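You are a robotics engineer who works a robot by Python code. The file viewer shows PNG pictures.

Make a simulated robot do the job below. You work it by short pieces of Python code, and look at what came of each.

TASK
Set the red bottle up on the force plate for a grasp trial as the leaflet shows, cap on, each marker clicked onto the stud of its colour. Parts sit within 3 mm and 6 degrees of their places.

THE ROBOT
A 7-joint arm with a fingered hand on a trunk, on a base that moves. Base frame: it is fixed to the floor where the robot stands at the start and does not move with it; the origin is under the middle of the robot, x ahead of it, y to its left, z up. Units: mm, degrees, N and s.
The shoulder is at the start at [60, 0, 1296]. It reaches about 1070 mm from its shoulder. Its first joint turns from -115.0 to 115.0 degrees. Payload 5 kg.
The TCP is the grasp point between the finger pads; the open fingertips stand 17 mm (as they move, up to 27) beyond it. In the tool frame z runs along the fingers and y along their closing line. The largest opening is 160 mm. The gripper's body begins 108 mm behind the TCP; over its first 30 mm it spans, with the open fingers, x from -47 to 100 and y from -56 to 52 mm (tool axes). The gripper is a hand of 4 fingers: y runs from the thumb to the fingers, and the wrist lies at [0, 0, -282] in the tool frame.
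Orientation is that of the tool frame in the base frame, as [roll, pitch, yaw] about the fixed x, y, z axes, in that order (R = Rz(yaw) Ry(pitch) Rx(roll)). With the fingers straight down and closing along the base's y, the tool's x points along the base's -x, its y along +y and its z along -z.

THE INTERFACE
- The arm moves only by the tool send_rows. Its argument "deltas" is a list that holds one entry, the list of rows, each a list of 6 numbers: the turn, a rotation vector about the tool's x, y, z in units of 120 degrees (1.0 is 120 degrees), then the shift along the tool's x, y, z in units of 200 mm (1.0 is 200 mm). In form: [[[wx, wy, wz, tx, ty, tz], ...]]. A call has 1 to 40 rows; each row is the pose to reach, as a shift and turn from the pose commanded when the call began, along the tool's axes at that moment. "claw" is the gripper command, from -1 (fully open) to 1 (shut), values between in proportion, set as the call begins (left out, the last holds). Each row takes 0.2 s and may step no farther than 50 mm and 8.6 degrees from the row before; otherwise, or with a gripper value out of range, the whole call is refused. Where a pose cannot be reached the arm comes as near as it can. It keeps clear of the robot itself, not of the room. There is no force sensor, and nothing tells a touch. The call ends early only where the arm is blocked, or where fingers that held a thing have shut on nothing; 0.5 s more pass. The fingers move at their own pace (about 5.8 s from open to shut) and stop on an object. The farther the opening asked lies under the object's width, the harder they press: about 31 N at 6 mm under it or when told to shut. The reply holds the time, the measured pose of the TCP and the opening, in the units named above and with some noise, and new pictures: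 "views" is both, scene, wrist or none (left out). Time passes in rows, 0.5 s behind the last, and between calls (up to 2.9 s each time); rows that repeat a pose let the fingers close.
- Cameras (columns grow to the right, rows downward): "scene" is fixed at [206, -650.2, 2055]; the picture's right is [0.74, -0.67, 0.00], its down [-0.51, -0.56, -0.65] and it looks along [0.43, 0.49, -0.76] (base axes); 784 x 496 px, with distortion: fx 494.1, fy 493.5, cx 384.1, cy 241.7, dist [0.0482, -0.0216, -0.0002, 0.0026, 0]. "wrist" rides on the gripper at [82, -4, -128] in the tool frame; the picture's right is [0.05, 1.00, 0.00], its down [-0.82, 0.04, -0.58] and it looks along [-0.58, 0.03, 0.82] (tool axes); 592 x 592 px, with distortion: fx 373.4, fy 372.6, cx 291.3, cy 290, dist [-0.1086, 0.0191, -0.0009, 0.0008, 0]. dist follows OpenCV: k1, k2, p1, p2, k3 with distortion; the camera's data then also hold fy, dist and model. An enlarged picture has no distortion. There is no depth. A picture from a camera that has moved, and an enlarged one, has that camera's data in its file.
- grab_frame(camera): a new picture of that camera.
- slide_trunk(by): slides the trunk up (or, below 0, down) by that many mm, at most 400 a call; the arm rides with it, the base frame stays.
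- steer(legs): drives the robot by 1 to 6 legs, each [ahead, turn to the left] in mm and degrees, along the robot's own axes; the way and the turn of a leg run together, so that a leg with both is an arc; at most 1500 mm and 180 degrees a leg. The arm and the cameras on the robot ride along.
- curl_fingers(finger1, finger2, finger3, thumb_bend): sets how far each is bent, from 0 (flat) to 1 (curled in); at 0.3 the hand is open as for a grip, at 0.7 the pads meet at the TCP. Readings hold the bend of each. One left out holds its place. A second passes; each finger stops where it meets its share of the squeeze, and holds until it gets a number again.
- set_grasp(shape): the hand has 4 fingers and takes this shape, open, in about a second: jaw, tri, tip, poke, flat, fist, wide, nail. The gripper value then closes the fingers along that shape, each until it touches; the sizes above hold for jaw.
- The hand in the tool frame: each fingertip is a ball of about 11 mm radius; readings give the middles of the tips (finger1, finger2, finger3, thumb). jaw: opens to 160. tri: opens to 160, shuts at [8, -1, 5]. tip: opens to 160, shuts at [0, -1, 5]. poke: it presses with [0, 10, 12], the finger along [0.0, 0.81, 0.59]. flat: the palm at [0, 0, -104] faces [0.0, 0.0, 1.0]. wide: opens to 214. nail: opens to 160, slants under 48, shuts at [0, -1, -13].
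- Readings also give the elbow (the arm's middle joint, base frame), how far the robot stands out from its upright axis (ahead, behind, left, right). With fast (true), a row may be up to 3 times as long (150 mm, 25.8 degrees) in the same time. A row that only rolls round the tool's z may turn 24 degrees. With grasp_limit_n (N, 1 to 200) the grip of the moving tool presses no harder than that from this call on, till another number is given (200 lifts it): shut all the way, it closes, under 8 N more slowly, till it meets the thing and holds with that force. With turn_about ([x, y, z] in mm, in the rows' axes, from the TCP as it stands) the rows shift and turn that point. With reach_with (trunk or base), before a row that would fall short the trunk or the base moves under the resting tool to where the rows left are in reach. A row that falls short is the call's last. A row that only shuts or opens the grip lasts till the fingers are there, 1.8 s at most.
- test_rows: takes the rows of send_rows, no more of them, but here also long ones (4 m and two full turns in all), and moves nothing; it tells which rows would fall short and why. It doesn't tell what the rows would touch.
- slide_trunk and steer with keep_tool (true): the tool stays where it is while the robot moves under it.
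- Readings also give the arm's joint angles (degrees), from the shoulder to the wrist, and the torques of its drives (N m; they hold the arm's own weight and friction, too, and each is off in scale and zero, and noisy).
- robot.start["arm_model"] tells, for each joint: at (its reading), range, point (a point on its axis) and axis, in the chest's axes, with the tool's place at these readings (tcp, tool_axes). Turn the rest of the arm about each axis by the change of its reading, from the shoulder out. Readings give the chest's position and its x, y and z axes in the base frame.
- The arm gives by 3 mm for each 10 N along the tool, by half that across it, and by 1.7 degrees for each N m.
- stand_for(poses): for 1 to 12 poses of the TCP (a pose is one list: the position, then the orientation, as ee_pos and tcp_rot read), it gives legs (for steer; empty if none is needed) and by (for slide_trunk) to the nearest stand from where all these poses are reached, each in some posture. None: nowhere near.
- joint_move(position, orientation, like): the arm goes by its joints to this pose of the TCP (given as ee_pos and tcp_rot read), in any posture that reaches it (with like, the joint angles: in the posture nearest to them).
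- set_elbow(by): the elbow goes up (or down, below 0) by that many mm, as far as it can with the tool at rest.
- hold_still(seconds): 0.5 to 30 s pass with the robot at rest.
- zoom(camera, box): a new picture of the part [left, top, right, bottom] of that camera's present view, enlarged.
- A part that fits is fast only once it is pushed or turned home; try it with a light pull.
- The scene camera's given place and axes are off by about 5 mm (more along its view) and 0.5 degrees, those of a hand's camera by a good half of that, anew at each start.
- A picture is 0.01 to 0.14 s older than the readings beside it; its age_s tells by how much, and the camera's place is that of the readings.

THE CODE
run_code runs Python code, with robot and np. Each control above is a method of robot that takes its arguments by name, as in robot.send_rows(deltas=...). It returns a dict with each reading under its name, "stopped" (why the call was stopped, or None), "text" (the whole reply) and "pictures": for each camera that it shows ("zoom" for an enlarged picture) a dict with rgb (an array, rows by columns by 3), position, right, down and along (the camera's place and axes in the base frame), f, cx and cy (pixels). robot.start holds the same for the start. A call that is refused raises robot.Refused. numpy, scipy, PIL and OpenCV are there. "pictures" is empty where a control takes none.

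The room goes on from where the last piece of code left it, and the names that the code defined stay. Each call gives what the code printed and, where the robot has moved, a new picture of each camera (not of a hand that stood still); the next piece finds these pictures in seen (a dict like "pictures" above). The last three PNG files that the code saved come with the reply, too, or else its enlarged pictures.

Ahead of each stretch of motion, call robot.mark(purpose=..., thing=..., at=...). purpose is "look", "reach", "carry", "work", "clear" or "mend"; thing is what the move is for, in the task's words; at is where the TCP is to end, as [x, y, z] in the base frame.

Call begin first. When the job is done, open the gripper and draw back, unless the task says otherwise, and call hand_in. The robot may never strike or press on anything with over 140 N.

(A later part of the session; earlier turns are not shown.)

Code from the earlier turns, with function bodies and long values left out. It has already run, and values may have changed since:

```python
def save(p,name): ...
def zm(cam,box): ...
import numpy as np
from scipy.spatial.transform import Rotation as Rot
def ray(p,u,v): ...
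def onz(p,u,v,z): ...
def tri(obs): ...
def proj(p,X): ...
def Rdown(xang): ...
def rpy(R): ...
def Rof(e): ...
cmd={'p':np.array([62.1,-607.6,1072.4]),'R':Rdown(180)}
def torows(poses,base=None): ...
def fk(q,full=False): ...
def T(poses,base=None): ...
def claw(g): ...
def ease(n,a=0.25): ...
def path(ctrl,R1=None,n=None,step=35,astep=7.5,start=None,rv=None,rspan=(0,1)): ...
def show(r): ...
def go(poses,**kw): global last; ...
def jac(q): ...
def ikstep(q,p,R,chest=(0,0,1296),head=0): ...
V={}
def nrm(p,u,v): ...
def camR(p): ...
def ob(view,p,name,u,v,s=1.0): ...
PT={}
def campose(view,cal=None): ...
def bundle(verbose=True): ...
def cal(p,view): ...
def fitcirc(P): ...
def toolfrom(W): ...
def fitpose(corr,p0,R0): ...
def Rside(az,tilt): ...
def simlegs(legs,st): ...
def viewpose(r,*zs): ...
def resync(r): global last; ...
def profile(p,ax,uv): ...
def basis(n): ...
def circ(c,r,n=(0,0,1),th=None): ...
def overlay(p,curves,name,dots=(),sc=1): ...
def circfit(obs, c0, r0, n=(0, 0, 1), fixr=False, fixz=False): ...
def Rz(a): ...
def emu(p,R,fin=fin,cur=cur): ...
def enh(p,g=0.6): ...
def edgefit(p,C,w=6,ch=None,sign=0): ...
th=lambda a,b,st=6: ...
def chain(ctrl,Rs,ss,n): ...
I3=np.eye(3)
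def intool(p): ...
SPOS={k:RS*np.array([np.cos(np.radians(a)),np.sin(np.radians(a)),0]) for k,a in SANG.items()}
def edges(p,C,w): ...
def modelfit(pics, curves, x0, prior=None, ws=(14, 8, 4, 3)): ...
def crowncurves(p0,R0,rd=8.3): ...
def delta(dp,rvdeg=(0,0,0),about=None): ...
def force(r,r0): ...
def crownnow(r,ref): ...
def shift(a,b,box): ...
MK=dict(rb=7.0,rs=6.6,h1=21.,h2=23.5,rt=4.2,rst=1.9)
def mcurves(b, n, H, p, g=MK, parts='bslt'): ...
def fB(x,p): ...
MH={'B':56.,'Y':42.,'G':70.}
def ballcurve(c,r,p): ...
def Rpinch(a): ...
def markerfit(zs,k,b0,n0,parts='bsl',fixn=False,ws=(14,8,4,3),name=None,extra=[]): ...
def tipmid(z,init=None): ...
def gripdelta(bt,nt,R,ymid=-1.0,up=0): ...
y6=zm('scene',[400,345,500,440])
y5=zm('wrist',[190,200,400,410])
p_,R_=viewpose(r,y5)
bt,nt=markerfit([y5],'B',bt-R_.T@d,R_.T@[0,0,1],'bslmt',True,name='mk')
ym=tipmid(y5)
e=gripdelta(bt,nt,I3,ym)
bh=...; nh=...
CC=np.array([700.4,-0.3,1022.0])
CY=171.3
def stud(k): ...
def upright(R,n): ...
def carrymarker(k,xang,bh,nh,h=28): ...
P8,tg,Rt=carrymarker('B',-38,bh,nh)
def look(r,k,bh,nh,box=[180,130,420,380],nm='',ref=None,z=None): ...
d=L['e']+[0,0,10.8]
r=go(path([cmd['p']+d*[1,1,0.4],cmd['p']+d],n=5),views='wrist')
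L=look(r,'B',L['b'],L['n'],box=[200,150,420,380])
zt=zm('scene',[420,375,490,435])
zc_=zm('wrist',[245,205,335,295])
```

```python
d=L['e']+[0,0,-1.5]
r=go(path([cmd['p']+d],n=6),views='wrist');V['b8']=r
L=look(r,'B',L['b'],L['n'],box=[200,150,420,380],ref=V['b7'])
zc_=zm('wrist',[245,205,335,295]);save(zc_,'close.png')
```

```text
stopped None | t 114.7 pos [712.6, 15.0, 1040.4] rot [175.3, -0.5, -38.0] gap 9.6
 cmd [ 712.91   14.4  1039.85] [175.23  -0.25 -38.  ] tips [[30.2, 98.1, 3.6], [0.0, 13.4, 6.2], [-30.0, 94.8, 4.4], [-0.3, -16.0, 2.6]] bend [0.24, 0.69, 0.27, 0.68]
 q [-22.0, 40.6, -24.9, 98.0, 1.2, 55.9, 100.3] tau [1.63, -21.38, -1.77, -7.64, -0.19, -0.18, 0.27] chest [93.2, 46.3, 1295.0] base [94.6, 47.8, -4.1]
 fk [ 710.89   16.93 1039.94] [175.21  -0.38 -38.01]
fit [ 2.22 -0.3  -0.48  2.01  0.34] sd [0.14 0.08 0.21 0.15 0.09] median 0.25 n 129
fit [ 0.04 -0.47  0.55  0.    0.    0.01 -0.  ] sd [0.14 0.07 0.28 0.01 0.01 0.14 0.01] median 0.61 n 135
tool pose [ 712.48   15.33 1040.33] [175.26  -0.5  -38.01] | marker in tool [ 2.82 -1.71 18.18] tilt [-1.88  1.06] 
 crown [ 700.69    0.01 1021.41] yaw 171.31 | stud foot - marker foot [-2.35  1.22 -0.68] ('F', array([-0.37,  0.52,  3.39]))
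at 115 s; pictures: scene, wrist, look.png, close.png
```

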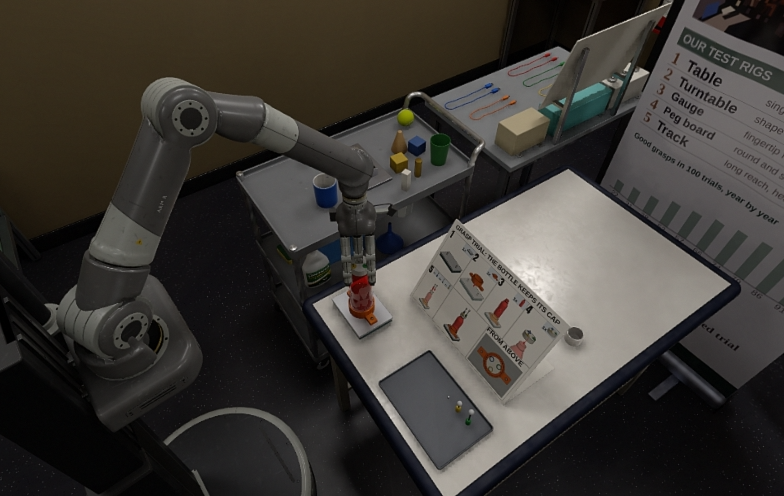

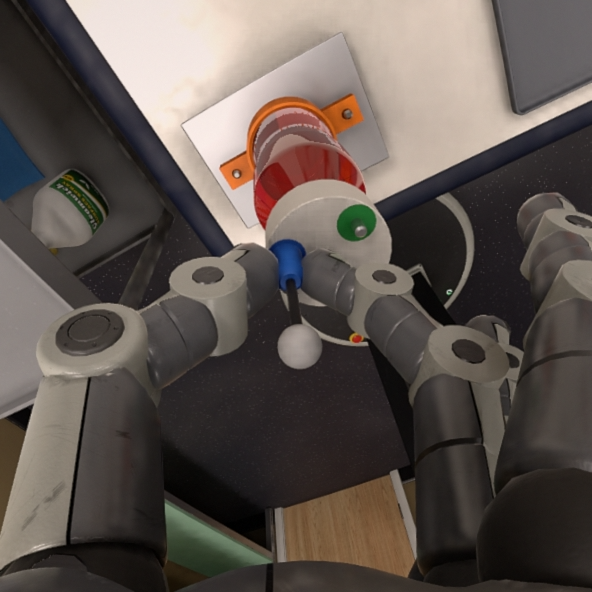

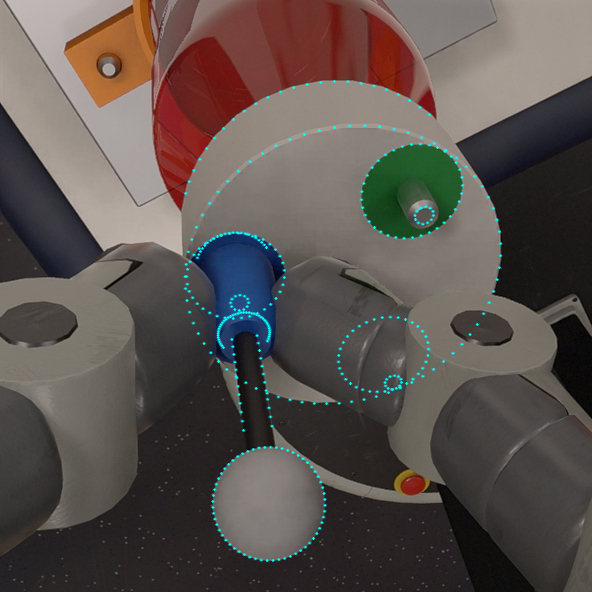

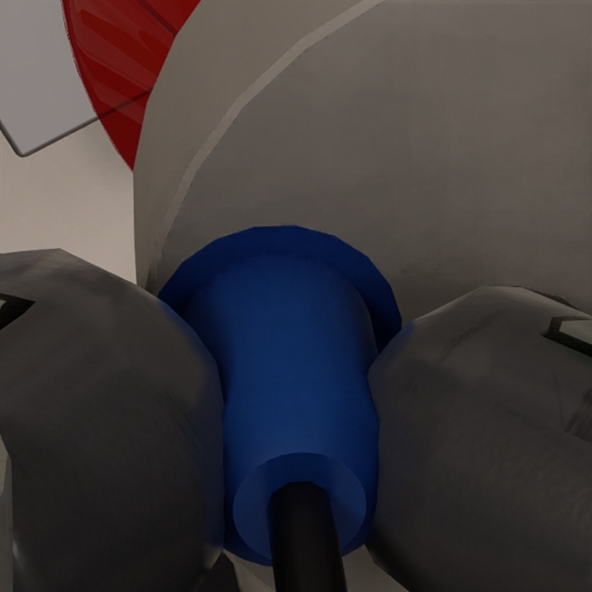

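```python
def look(r,k,bh,nh,box=[200,150,420,380],nm='',ref=None,z=None,ws=(5,4,3,2),parts='blmt'):
    z=zm('wrist',box) if z is None else z;p_,R_=viewpose(r,z)
    b,n=markerfit([z],k,bh,nh,parts,name=None,ws=ws)
    pw=intool(z);pose,f=crowncurves(R_.T@(CC-p_),R_.T@Rz(CY),8.5)
    x=modelfit([pw],f,np.zeros(7),prior=np.r_[9,9,.5,.01,.01,9,.01],ws=(10,6,3,3));c,Rc=pose(x)
    overlay(pw,f(x,pw)+mcurves(b,n,MH[k],pw,MK,'blmt')+[circ(c+Rc@(SPOS[j]+[0,0,8.5]),1.5,Rc[:,2],th(0,360,30)) for j in 'BGY'],'look%s.png'%nm)
    s=c+Rc@SPOS[k];e=R_@(s-b)
    print('tool pose',p_,rpy(R_),'| marker in tool',b,'tilt',np.degrees((R_@n)[:2]),'\n crown',p_+R_@c,'yaw',round(rpy(R_@Rc)[2],2),'| stud foot - marker foot',e, '' if ref is None else ('F',force(r,ref)))
    return dict(z=z,b=b,n=n,e=e,p=p_,R=R_,c=p_+R_@c,yaw=rpy(R_@Rc)[2])
bh=np.array([0.6,-1.41,18.66])
L=look(V['b8'],'B',bh,nh,z=L['z'])
robot.mark(purpose='work',thing='blue marker',at=cmd['p'].tolist())
r=go(path([cmd['p']+[0,0,-7]],n=4),grasp_limit_n=31,views='wrist');V['b9']=r
L=look(r,'B',L['b'],L['n'],ref=V['b7'])
zc2=zm('wrist',[245,205,335,295]);save(zc2,'close.png')
```

```text
fit [-0.15  0.16 -0.43 -0.54 -0.18] sd [0.11 0.04 0.2  0.12 0.06] median 0.17 n 138
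fit [ 0.04 -0.47  0.55  0.    0.    0.01 -0.  ] sd [0.14 0.07 0.28 0.01 0.01 0.14 0.01] median 0.61 n 135
tool pose [ 712.48   15.33 1040.33] [175.26  -0.5  -38.01] | marker in tool [ 0.45 -1.25 18.23] tilt [ 0.32 -0.05] 
 crown [ 700.69    0.01 1021.41] yaw 171.31 | stud foot - marker foot [-0.2   0.13 -0.65] 
stopped None | t 115.8 pos [713.7, 14.8, 1038.8] rot [175.5, -0.6, -38.0] gap 10.3
 cmd [ 712.91   14.4  1032.85] [175.23  -0.25 -38.  ] tips [[30.2, 98.1, 3.6], [0.2, 13.1, 5.0], [-30.0, 94.8, 4.4], [-0.1, -15.0, 3.5]] bend [0.24, 0.69, 0.27, 0.68]
 q [-21.0, 40.7, -23.6, 97.7, 0.3, 55.4, 101.3] tau [2.4, -15.89, -0.74, -4.3, -0.31, -0.23, 0.27] chest [93.7, 45.8, 1294.2] base [94.6, 47.8, -4.1]
 fk [ 713.97   15.95 1037.5 ] [175.28  -0.6  -38.04]
fit [-0.16  0.43 -1.21 -0.5  -0.98] sd [0.12 0.05 0.2  0.13 0.06] median 0.24 n 135
fit [ 0.89 -0.96  0.33  0.    0.    0.04  0.  ] sd [0.12 0.05 0.25 0.01 0.01 0.22 0.02] median 0.66 n 135
tool pose [ 713.8    15.42 1038.87] [175.33  -0.66 -38.  ] | marker in tool [ 0.29 -0.83 17.02] tilt [1.15 0.45] 
 crown [ 701.68   -0.12 1021.6 ] yaw 171.34 | stud foot - marker foot [-0.26  0.07 -0.23] ('F', array([ 0.1 ,  1.69, 13.86]))
at 116 s; pictures: scene, wrist, look.png, close.png
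```

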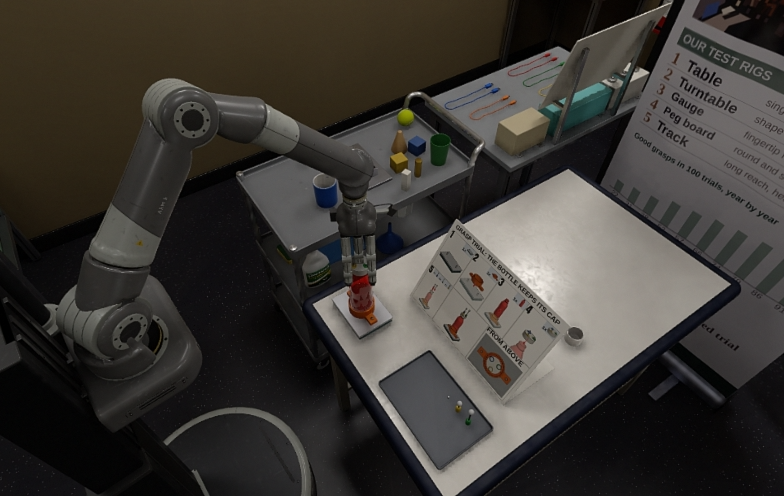

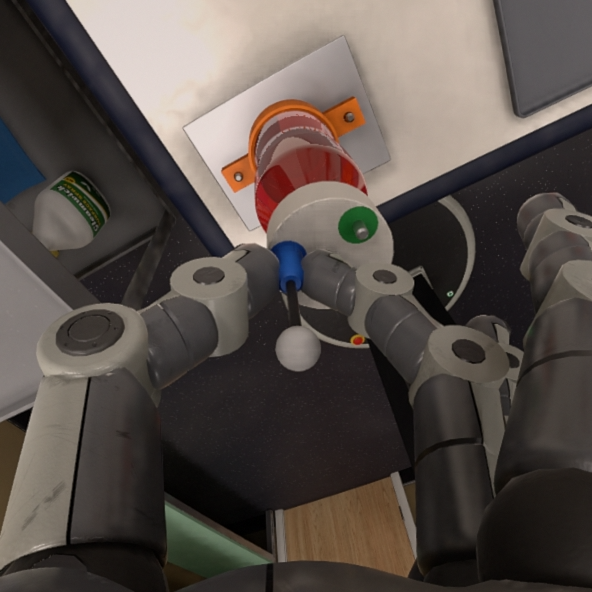

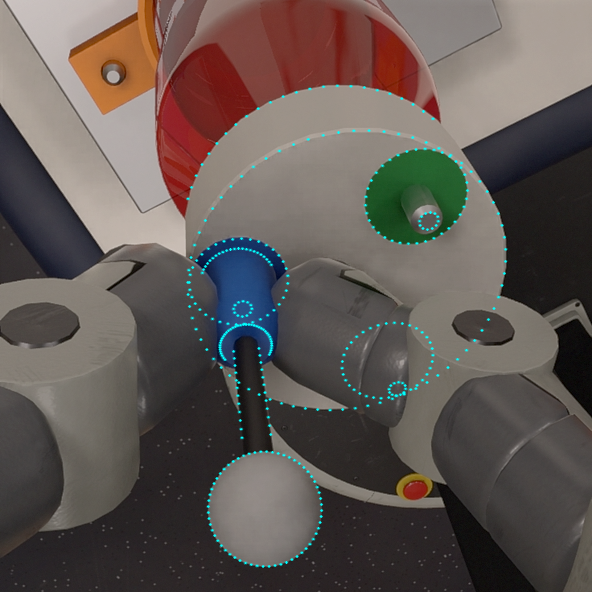

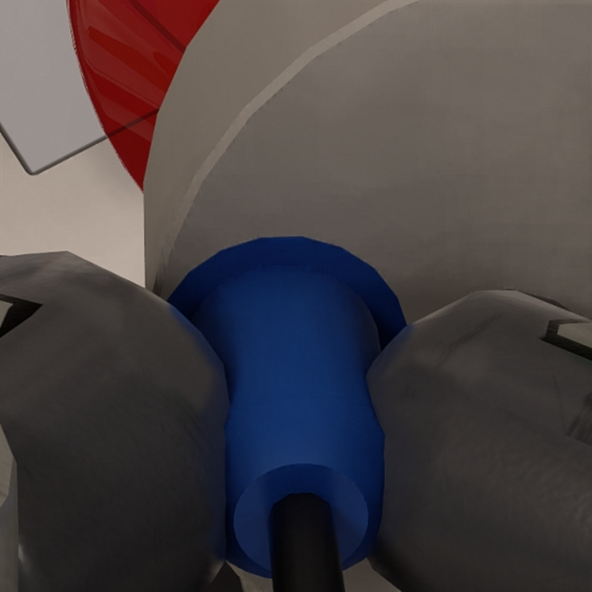

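```python
r=go(path([cmd['p']+[0,0,10.5]],n=4),views='wrist');V['b10']=r
L=look(r,'B',L['b']+[0,0,0.8],L['n'],ref=V['b7'])
zc3=zm('wrist',[245,205,335,295]);save(zc3,'close.png')
```

```text
stopped None | t 117.6 pos [711.5, 15.5, 1043.2] rot [175.2, -0.4, -38.1] gap 9.9
 cmd [ 712.91   14.4  1043.35] [175.23  -0.25 -38.  ] tips [[30.2, 98.1, 3.6], [0.2, 13.1, 5.0], [-30.0, 94.8, 4.4], [-0.1, -15.0, 3.5]] bend [0.24, 0.69, 0.27, 0.68]
 q [-21.2, 40.1, -23.8, 98.0, -0.1, 56.0, 101.1] tau [1.34, -23.59, -2.14, -8.21, -0.17, -0.06, 0.25] chest [94.9, 44.7, 1294.5] base [94.6, 47.8, -4.1]
 fk [ 712.35   14.86 1041.92] [175.14  -0.39 -37.94]
fit [ 0.18 -0.37  0.3   0.65  1.21] sd [0.11 0.05 0.2  0.12 0.06] median 0.23 n 144
fit [-0.99 -0.15 -1.7   0.    0.    0.21 -0.  ] sd [0.13 0.07 0.26 0.01 0.01 0.14 0.01] median 0.72 n 133
tool pose [ 711.82   15.91 1042.91] [175.18  -0.44 -38.07] | marker in tool [ 0.48 -1.2  18.12] tilt [ 0.16 -0.12] 
 crown [ 699.79    0.55 1023.67] yaw 171.51 | stud foot - marker foot [-0.45  0.18 -1.08] ('F', array([ 0.05,  0.13, -0.25]))
at 118 s; pictures: scene, wrist, look.png, close.png
```

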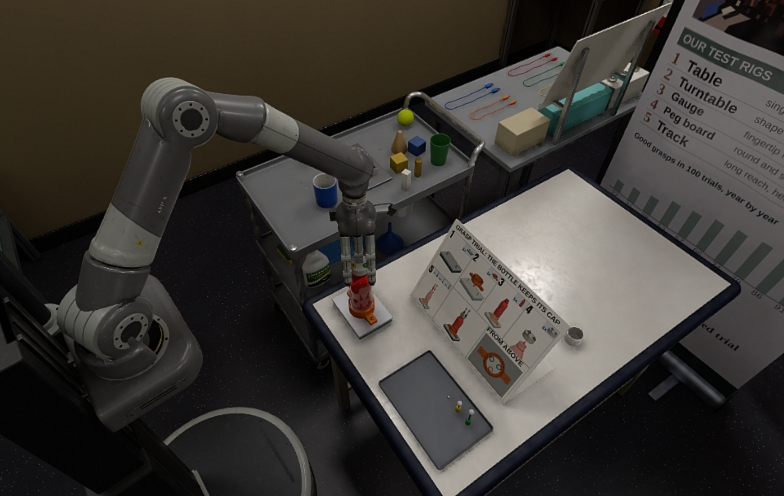

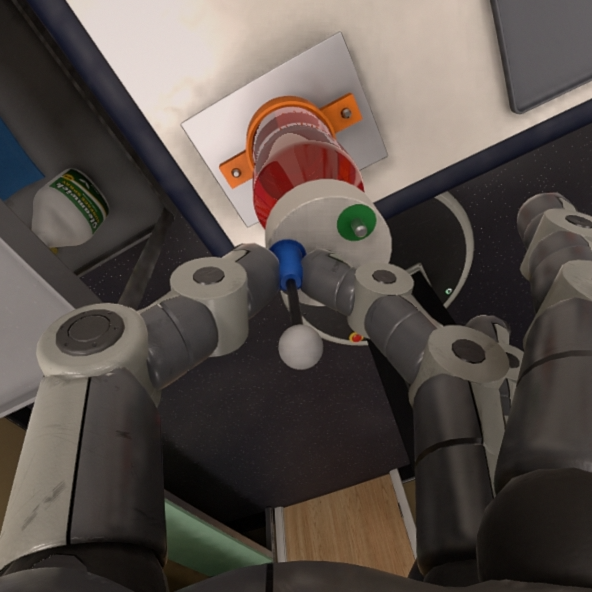

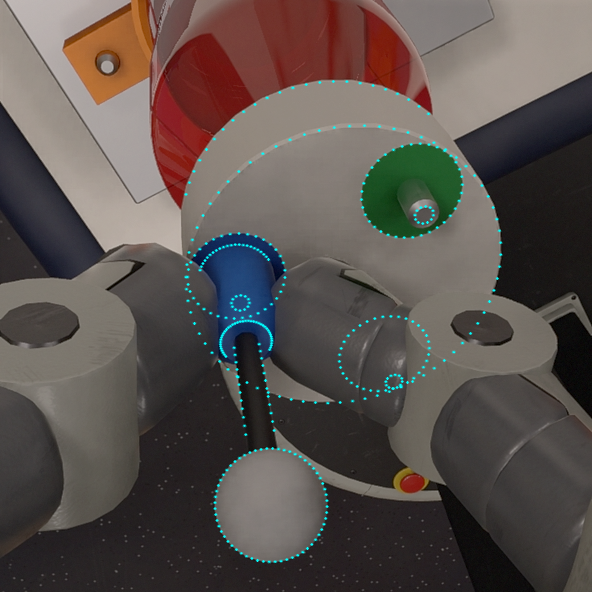

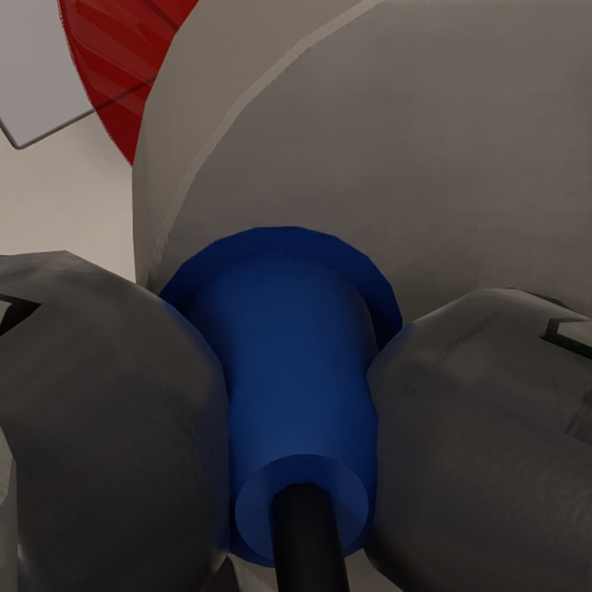

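```python
r=go(path([cmd['p']+[0,0,-3.8]],n=2));print('F',force(r,V['b7']))
robot.mark(purpose='clear',thing='blue marker',at=(cmd['p']+[0,0,90]).tolist())
r=go([(cmd['p'],cmd['R'])],claw=claw(44),views='wrist');V['b11']=r
L=look(r,'B',L['b'],L['n'],ws=(8,5,3,2),parts='bsmt')
```

```text
stopped None | t 118.1 pos [712.4, 15.2, 1040.9] rot [175.2, -0.4, -38.0] gap 9.9
 cmd [ 712.91   14.4  1039.55] [175.23  -0.25 -38.  ] tips [[30.2, 98.1, 3.6], [0.2, 13.1, 5.0], [-30.0, 94.8, 4.4], [-0.1, -15.0, 3.5]] bend [0.24, 0.69, 0.27, 0.68]
 q [-21.1, 40.3, -23.7, 98.0, 0.1, 55.7, 101.2] tau [1.24, -23.27, -1.5, -7.71, -0.21, -0.11, 0.3] chest [95.0, 44.7, 1294.7] base [94.6, 47.8, -4.1]
 fk [ 712.79   14.83 1040.  ] [175.19  -0.42 -38.03]
F [-0.02  0.17  1.12]
stopped None | t 119.8 pos [711.1, 15.3, 1040.3] rot [175.2, -0.4, -38.0] gap 42.9
 cmd [ 712.91   14.4  1039.55] [175.23  -0.25 -38.  ] tips [[30.3, 124.7, -13.8], [0.1, 32.0, 7.2], [-29.8, 121.2, -10.8], [0.4, -33.7, 3.5]] bend [0.02, 0.59, 0.04, 0.59]
 q [-21.1, 40.4, -23.7, 98.0, 0.2, 55.6, 101.2] tau [1.56, -23.88, -1.78, -8.16, -0.2, -0.05, 0.27] chest [95.1, 44.7, 1294.6] base [94.6, 47.8, -4.1]
 fk [ 712.9    14.86 1038.89] [175.19  -0.41 -38.04]
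fit [ 0.05  0.2  -1.22 -0.17 -0.03] sd [0.12 0.04 0.2  0.15 0.06] median 0.03 n 146
fit [-0.54 -0.13 -0.6   0.    0.    0.15 -0.06] sd [0.08 0.04 0.16 0.01 0.01 0.14 0.04] median 0.56 n 175
tool pose [ 711.53   15.75 1039.88] [175.22  -0.45 -38.  ] | marker in tool [ 0.53 -1.   16.9 ] tilt [ 0.28 -0.23] 
 crown [ 700.08    0.17 1022.59] yaw 171.45 | stud foot - marker foot [ 0.15  0.05 -0.38]
at 120 s; pictures: scene, wrist, look.png
```

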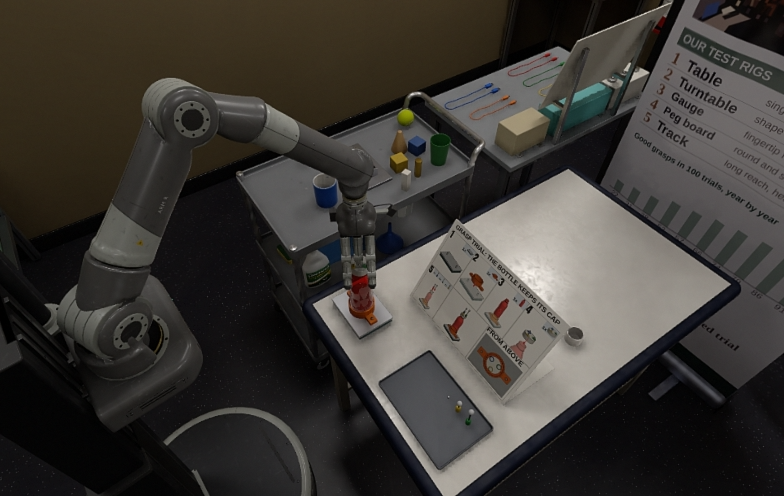

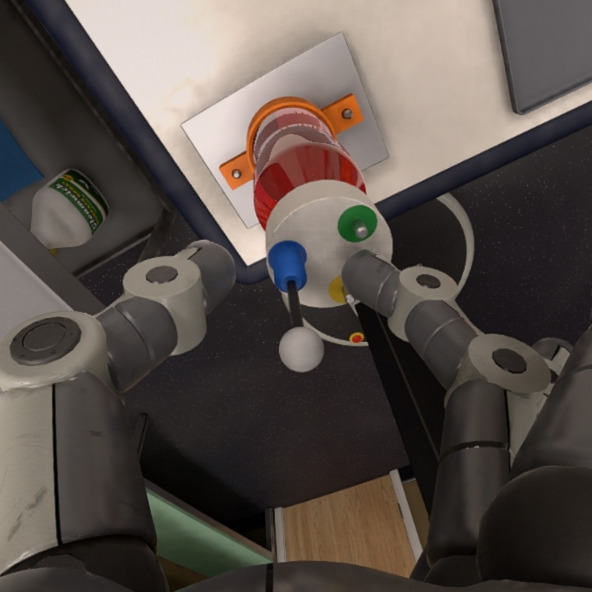

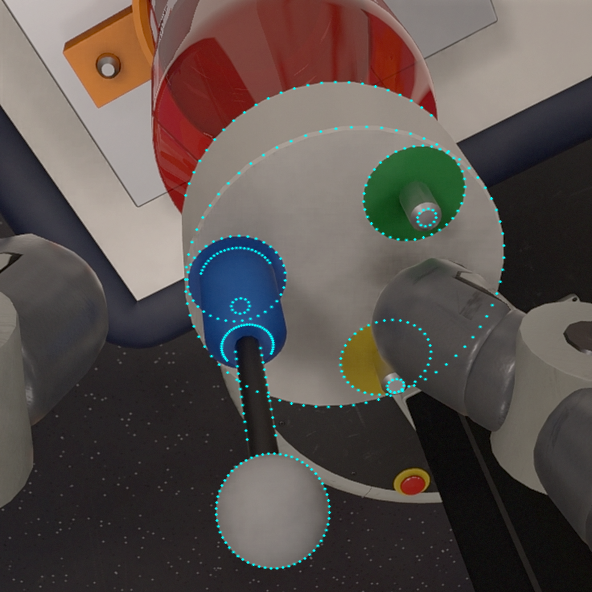

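```python
MP={'G':np.r_[PT['ballG'][:2]+[1.8,0.2],783.8],'Y':np.r_[PT['ballY'][:2]+[1.8,0.1],783.8]}
GH=14.8;YM=0.2
def tomarker(k,xang,lift,hov):
    Rt=Rpinch(xang);g=MP[k]+[0,0,GH]-Rt@[0,YM,5.1];p0=cmd['p']
    P=path([p0+[0,0,lift],p0+[0,0,lift],p0+[0,-70,lift],[g[0],g[1],1100],g+[0,0,hov]],Rt,step=28,rspan=(0.22,0.9))
    return P,g,Rt
P9,g,Rt=tomarker('G',-80,135,90);print(np.array([p for p,R in P9]).round(0)[:12],len(P9),T(P9+[(g,Rt)]))
robot.mark(purpose='reach',thing='green marker',at=g.tolist())
r=go(P9,views='both');V['g1']=r
def seemarker(r,k,box,parts='bslm',b0=None):
    z=zm('wrist',box);p_,R_=viewpose(r,z)
    bt,nt=markerfit([z],k,R_.T@(MP[k]-p_) if b0 is None else b0,R_.T@[0,0,1],parts,True,name='mk');print(p_,rpy(R_),'tool',bt,'world',p_+R_@bt);return z,bt,nt,R_
z,bt,nt,R_=seemarker(r,'G',[200,110,400,310])
zs1=zm('scene',[325,225,395,290]);save(zs1,'top.png')
```

```text
[[ 713.   14. 1041.]
 [ 713.   14. 1046.]
 [ 713.   14. 1055.]
 [ 713.   14. 1067.]
 [ 713.   14. 1083.]
 [ 713.   13. 1102.]
 [ 713.   10. 1124.]
 [ 712.   -3. 1146.]
 [ 711.  -29. 1155.]
 [ 710.  -57. 1155.]
 [ 708.  -84. 1151.]
 [ 706. -111. 1146.]] 32 every row is in reach
stopped None | t 126.7 pos [683.6, -439.7, 894.6] rot [176.6, -0.2, -80.0] gap 43.0
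 cmd [ 684.38 -438.98  893.68] [176.5   0.  -80. ] tips [[30.2, 123.9, -14.0], [0.1, 32.0, 7.2], [-29.4, 116.7, -7.6], [0.4, -33.7, 3.5]] bend [0.02, 0.59, 0.08, 0.59]
 q [23.8, 76.5, -30.7, 52.5, 12.3, 70.5, 96.4] tau [0.73, -32.36, -3.58, -8.19, -0.18, -0.13, 0.3] chest [95.1, 44.5, 1294.6] base [94.6, 47.8, -4.1]
 fk [ 684.39 -438.84  893.33] [176.44  -0.13 -79.96]
fit [-0.01 -0.35 -0.09  0.    0.  ] sd [0.16 0.03 0.33 0.01 0.01] median 0.24 n 134
[ 683.81 -439.06  894.07] [176.52  -0.19 -79.99] tool [ -0.35  -7.11 109.97] world [ 684.22 -439.    783.87]
at 127 s; pictures: scene, wrist, mk0.png, top.png
```

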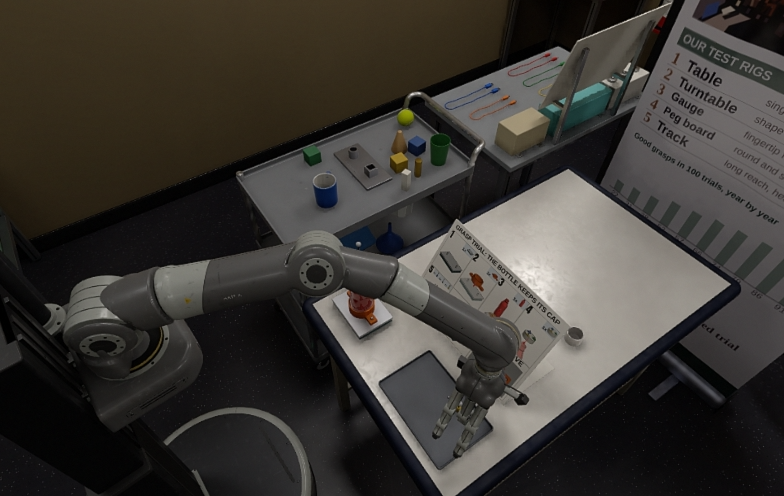

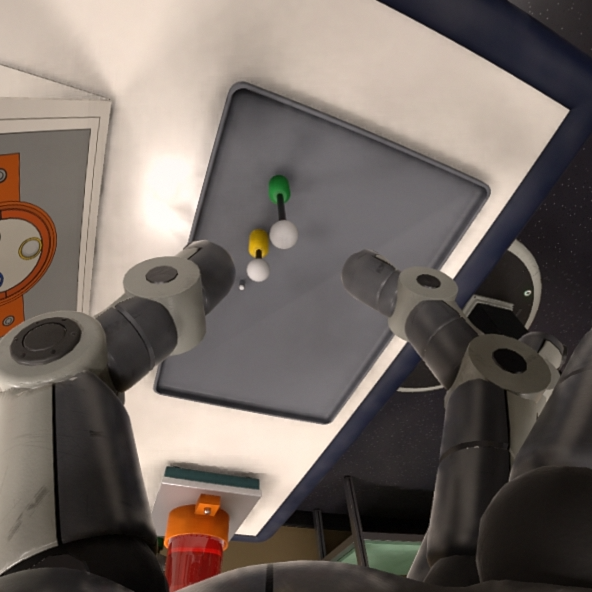

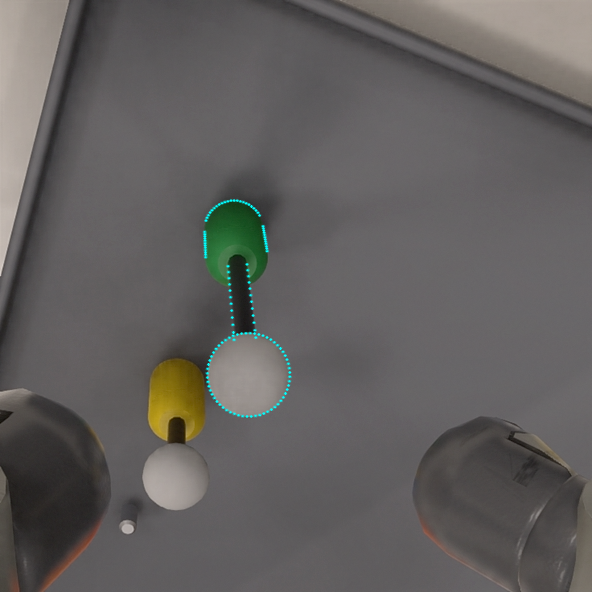

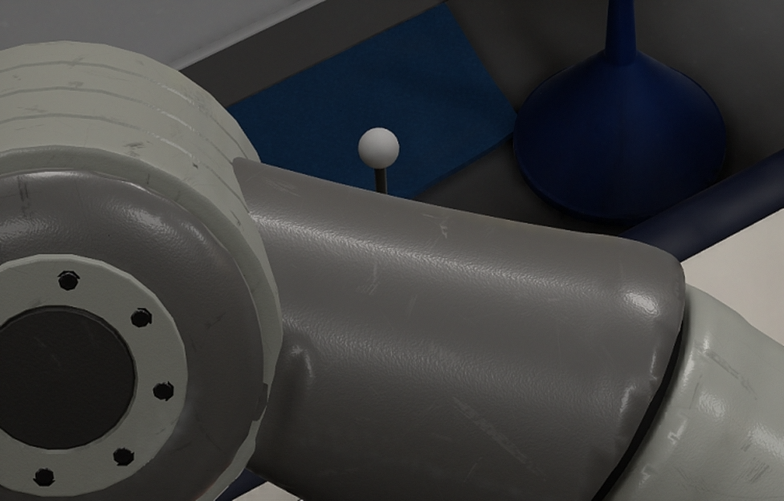

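```python
d=gripdelta(bt,nt,R_,YM,12)
r=go(path([cmd['p']+d*[1,1,0.2],cmd['p']+d],n=10),views='wrist');V['g2']=r
z,bt,nt,R_=seemarker(r,'G',[180,180,410,410],'bslmt')
d=gripdelta(bt,nt,R_,YM,0);print(d)
if np.abs(d[:2]).max()<3:
    P=[(cmd['p']+d*np.array([min(1,3*s),min(1,3*s),s]),cmd['R']) for s in (0.1,0.25,0.45,0.7,0.9,1)]
    r=go(P,claw=claw(21),views='wrist');V['g3']=r
    z,bt,nt,R_=seemarker(r,'G',[180,200,410,430],'bslmt',bt-R_.T@d)
    ym=tipmid(z);e=gripdelta(bt,nt,I3,ym);print(e)
```

```text
stopped None | t 129.2 pos [685.1, -438.4, 816.2] rot [176.6, -0.2, -80.0] gap 43.0
 cmd [ 685.29 -438.82  815.35] [176.5   0.  -80. ] tips [[30.2, 123.9, -14.0], [0.1, 32.0, 7.2], [-29.4, 116.7, -7.6], [0.4, -33.7, 3.5]] bend [0.02, 0.59, 0.08, 0.59]
 q [25.7, 85.8, -29.7, 44.6, 14.1, 67.8, 99.2] tau [1.16, -32.71, -2.81, -7.81, -0.12, -0.11, 0.24] chest [95.1, 44.3, 1294.6] base [94.6, 47.8, -4.1]
 fk [ 685.56 -437.9   815.31] [176.45  -0.05 -80.05]
fit [-0.1  -0.14 -0.29 -0.    0.11] sd [0.09 0.03 0.12 0.01 0.04] median 0.09 n 152
[ 685.19 -437.88  815.97] [176.48  -0.19 -80.  ] tool [ 0.73 -0.62 31.92] world [ 684.01 -438.94  784.08]
[ -0.71  -0.96 -12.02]
stopped None | t 130.7 pos [683.2, -439.1, 804.6] rot [176.6, -0.2, -80.0] gap 21.3
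 cmd [ 684.58 -439.78  803.33] [176.5   0.  -80. ] tips [[30.5, 126.3, -15.7], [0.1, 22.0, 5.9], [-29.6, 124.3, -15.1], [0.2, -23.4, 3.9]] bend [0.0, 0.64, 0.02, 0.65]
 q [26.2, 87.4, -29.7, 43.0, 14.3, 67.6, 99.5] tau [1.95, -32.43, -2.73, -7.58, -0.09, -0.11, 0.22] chest [94.9, 44.5, 1294.6] base [94.6, 47.8, -4.1]
 fk [ 683.9  -439.18  803.5 ] [176.44  -0.07 -80.06]
fit [ 0.07 -2.43  0.64 -0.    0.1 ] sd [0.08 0.03 0.1  0.01 0.04] median 0.23 n 158
[ 683.45 -439.29  804.2 ] [176.49  -0.17 -79.99] tool [ 0.02 -3.17 20.51] world [ 685.34 -439.03  783.53]
fit [0.1 0.6] sd [0.08 0.08] median 0.4 n 14
finger face 11.1 thumb face -10.8 mid 0.15
[ 0.06 -2.39  0.64]
at 131 s; pictures: scene, wrist, mk0.png
```

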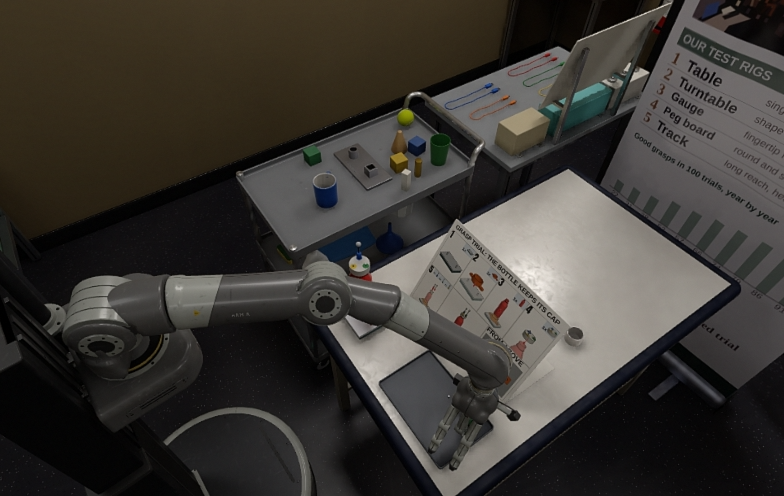

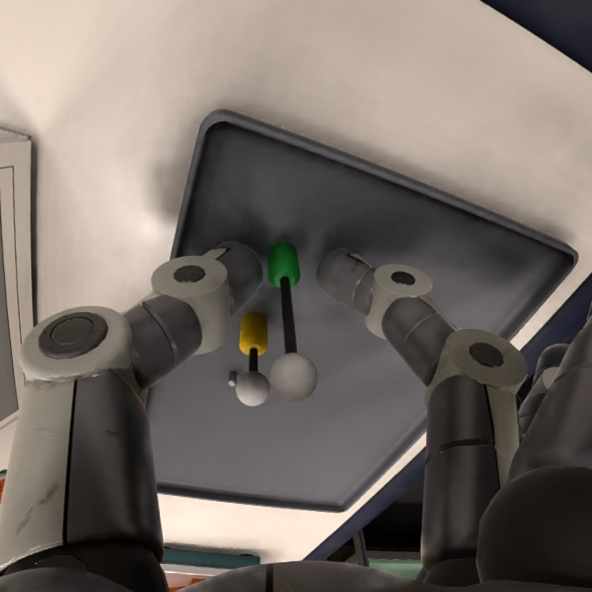

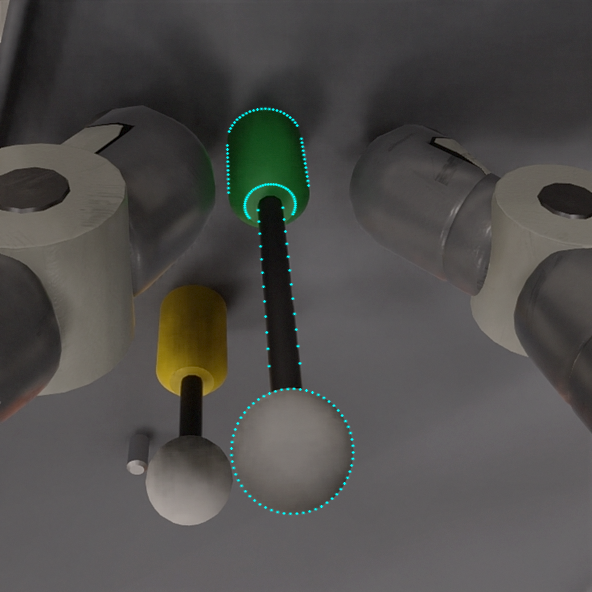

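```python
zs1=zm('scene',[325,230,395,290]);y9=zm('scene',[400,345,500,440]);print('tray',shift(y6,y9,(21,160,70,250)),shift(y6,y9,(580,400,640,470)))
d=gripdelta(bt,nt,R_,ym-0.2,0.6)
r=go(path([cmd['p']+d],n=2))
r=go([(cmd['p'],cmd['R'])],claw=1,grasp_limit_n=22,views='wrist');V['g4']=r
z=zm('wrist',[180,200,410,430]);p_,R_=viewpose(r,z)
bh,nh=markerfit([z],'G',bt-R_.T@d,nt,'blmt',name='mh');print('tool',bh,'tilt world',np.degrees((R_@nh)[:2]))
save(zs1,'top.png')
```

```text
tray (array([ 0.6, -0.2]), 1.0) (array([ 2.4, -5.4]), 0.99)
stopped None | t 131.4 pos [686.4, -439.4, 804.3] rot [176.6, -0.2, -80.0] gap 22.4
 cmd [ 686.7  -439.47  803.16] [176.5   0.  -80. ] tips [[29.8, 124.9, -14.3], [0.4, 21.4, 6.6], [-30.2, 125.2, -14.8], [0.2, -23.4, 3.9]] bend [0.01, 0.65, 0.02, 0.65]
 q [26.3, 87.8, -29.8, 42.0, 14.1, 68.1, 99.6] tau [1.57, -31.3, -2.61, -8.09, -0.22, -0.09, 0.28] chest [94.8, 44.6, 1294.6] base [94.6, 47.8, -4.1]
 fk [ 686.65 -439.64  803.86] [176.5   -0.14 -79.93]
stopped None | t 132.9 pos [685.8, -438.9, 802.3] rot [176.6, -0.2, -80.0] gap 10.7
 cmd [ 686.7  -439.47  803.16] [176.5   0.  -80. ] tips [[30.0, 109.0, -2.2], [-0.2, 13.6, 5.2], [-30.2, 110.9, -4.0], [0.3, -15.9, 3.2]] bend [0.14, 0.69, 0.14, 0.68]
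 q [26.3, 87.9, -29.8, 42.0, 14.1, 68.1, 99.7] tau [1.76, -31.77, -3.14, -8.53, -0.26, -0.01, 0.27] chest [95.1, 44.4, 1294.6] base [94.6, 47.8, -4.1]
 fk [ 686.11 -439.31  802.42] [176.41  -0.07 -80.03]
fit [-0.49 -0.24 -1.77 -0.11  0.24] sd [0.13 0.05 0.23 0.15 0.07] median 0.2 n 104
tool [-0.54 -1.25 18.7 ] tilt world [-0.37 -0.15]
at 133 s; pictures: scene, wrist, mh0.png, top.png
```

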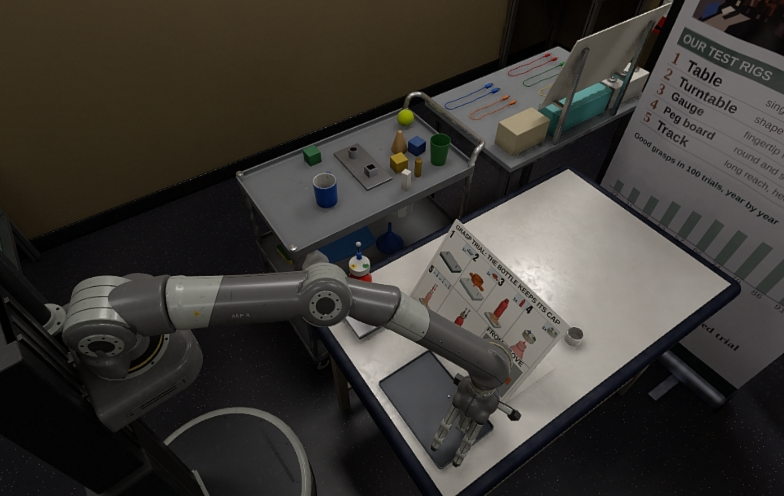

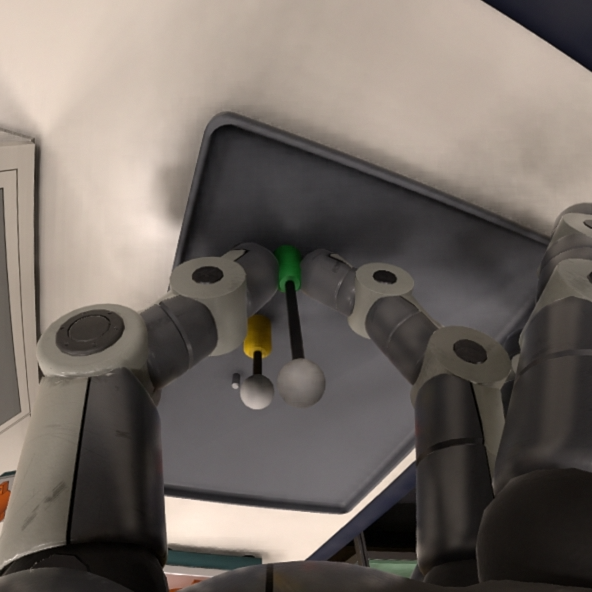

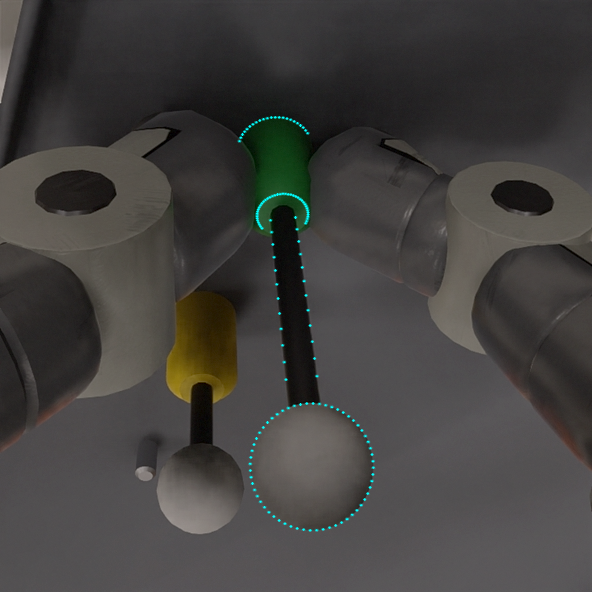

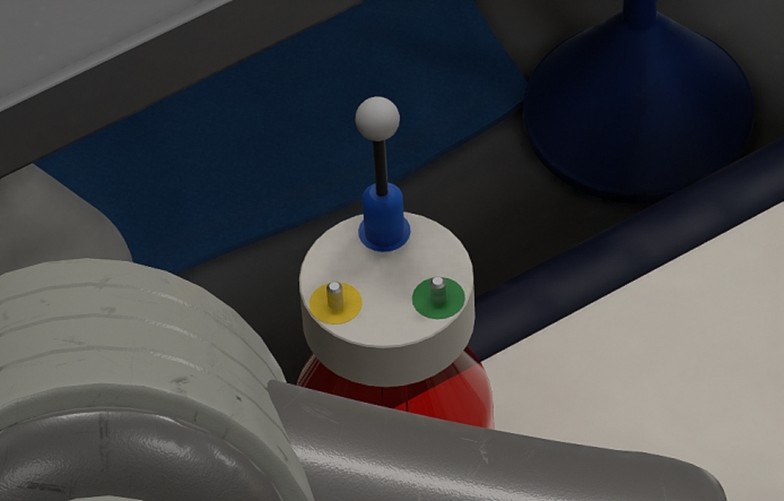

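```python
CC=np.array([700.3,0.0,1022.0]);CY=171.4
P10,tg,Rt=carrymarker('G',-75,bh,nh);print(len(P10),T(P10+[(tg-[0,0,35],Rt)]))
robot.mark(purpose='carry',thing='green marker',at=(tg-[0,0,28]).tolist())
r=go(P10,views='both');V['g5']=r
L=look(r,'G',bh,nh,box=[160,165,410,415],ws=(10,6,3,2))
```

```text
33 every row is in reach
stopped None | t 140.0 pos [705.6, -17.5, 1067.3] rot [176.3, -0.4, -75.1] gap 10.7
 cmd [ 707.37  -18.17 1068.75] [176.16  -0.29 -75.  ] tips [[29.8, 100.1, 3.0], [-0.2, 13.6, 5.2], [-29.8, 94.7, 4.6], [0.3, -15.9, 3.2]] bend [0.22, 0.69, 0.28, 0.68]
 q [-23.8, 40.2, -33.9, 97.4, 7.3, 62.8, 124.6] tau [1.29, -23.0, -3.0, -8.01, -0.13, -0.02, 0.24] chest [95.0, 44.8, 1294.7] base [94.6, 47.8, -4.1]
 fk [ 706.95  -17.22 1067.66] [176.26  -0.36 -75.02]
fit [-0.13  0.02  0.15 -0.06 -0.07] sd [0.1  0.04 0.18 0.11 0.05] median 0.24 n 145
fit [ 0.58  0.66 -0.11  0.    0.    0.21 -0.  ] sd [0.15 0.07 0.33 0.01 0.01 0.28 0.01] median 0.51 n 120
tool pose [ 705.63  -17.22 1068.01] [176.23  -0.43 -75.11] | marker in tool [-0.67 -1.24 18.85] tilt [-0.03  0.08] 
 crown [ 699.82   -0.73 1022.16] yaw 171.61 | stud foot - marker foot [  1.34  -1.73 -26.95]
at 140 s; pictures: scene, wrist, look.png
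```

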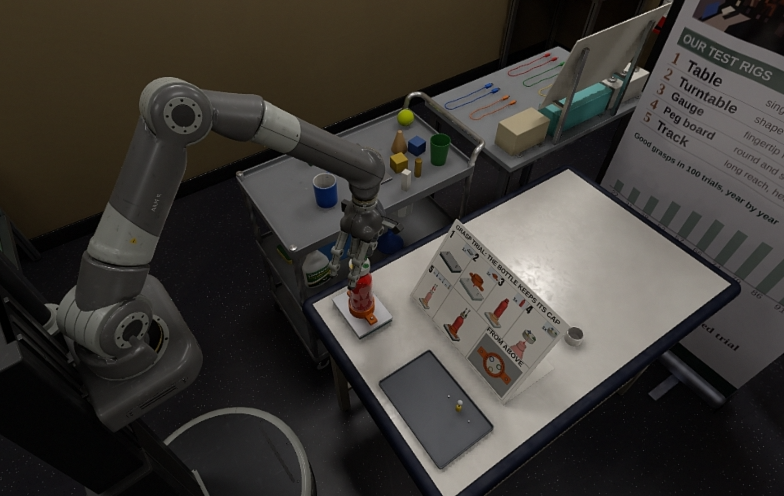

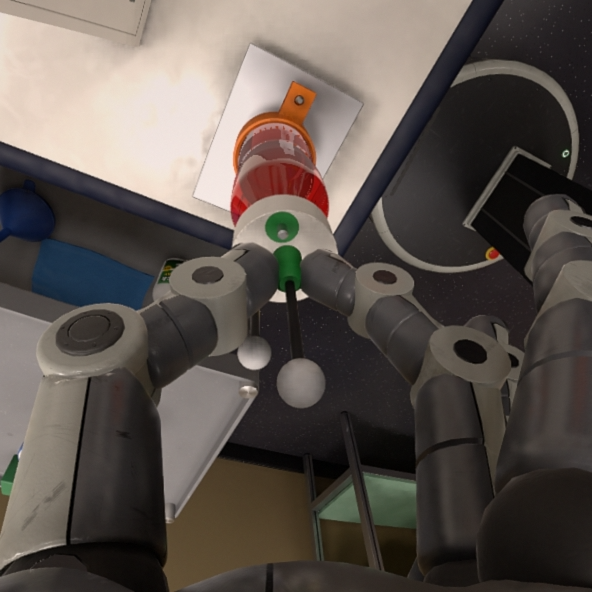

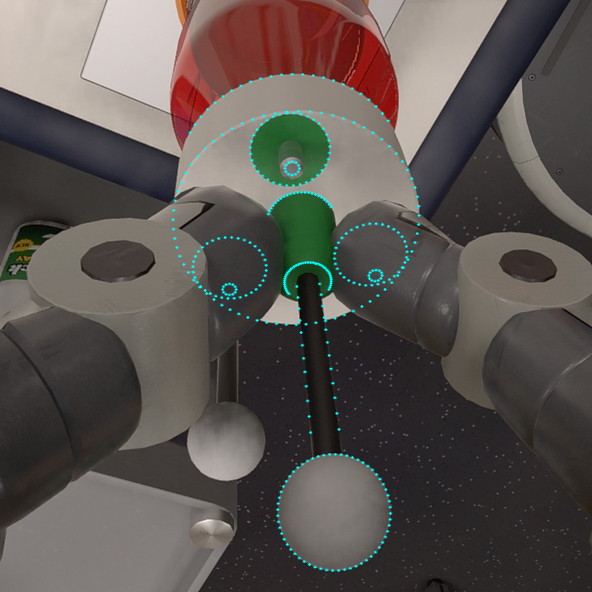

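```python
d=L['e']+[0.1,0,11]
r=go(path([cmd['p']+d*[1,1,0.4],cmd['p']+d],n=5),views='wrist');V['g6']=r
L=look(r,'G',L['b'],L['n'],box=[170,180,405,415])
zc_=zm('wrist',[245,205,335,295]);save(zc_,'close.png')
```

```text
stopped None | t 141.2 pos [707.8, -18.1, 1052.7] rot [176.3, -0.4, -75.1] gap 10.7
 cmd [ 708.81  -19.9  1052.79] [176.16  -0.29 -75.  ] tips [[29.8, 100.1, 3.0], [-0.2, 13.6, 5.2], [-29.8, 94.7, 4.6], [0.3, -15.9, 3.2]] bend [0.22, 0.69, 0.28, 0.68]
 q [-23.1, 41.8, -33.3, 97.3, 8.8, 61.1, 124.4] tau [1.9, -22.6, -3.48, -7.71, -0.11, 0.0, 0.19] chest [95.1, 44.7, 1294.7] base [94.6, 47.8, -4.1]
 fk [ 708.8   -19.61 1051.87] [176.29  -0.4  -75.06]
fit [ 0.06 -0.01 -0.03  0.04  0.01] sd [0.1  0.04 0.17 0.11 0.05] median 0.24 n 140
fit [ 0.03 -0.27  0.16  0.    0.   -0.06 -0.  ] sd [0.17 0.05 0.29 0.01 0.01 0.19 0.01] median 0.73 n 125
tool pose [ 708.04  -18.48 1052.33] [176.26  -0.41 -75.08] | marker in tool [-0.61 -1.25 18.82] tilt [-0.06  0.09] 
 crown [ 700.55    0.04 1021.83] yaw 171.34 | stud foot - marker foot [ -0.45   0.31 -11.64]
at 141 s; pictures: scene, wrist, look.png, close.png
```

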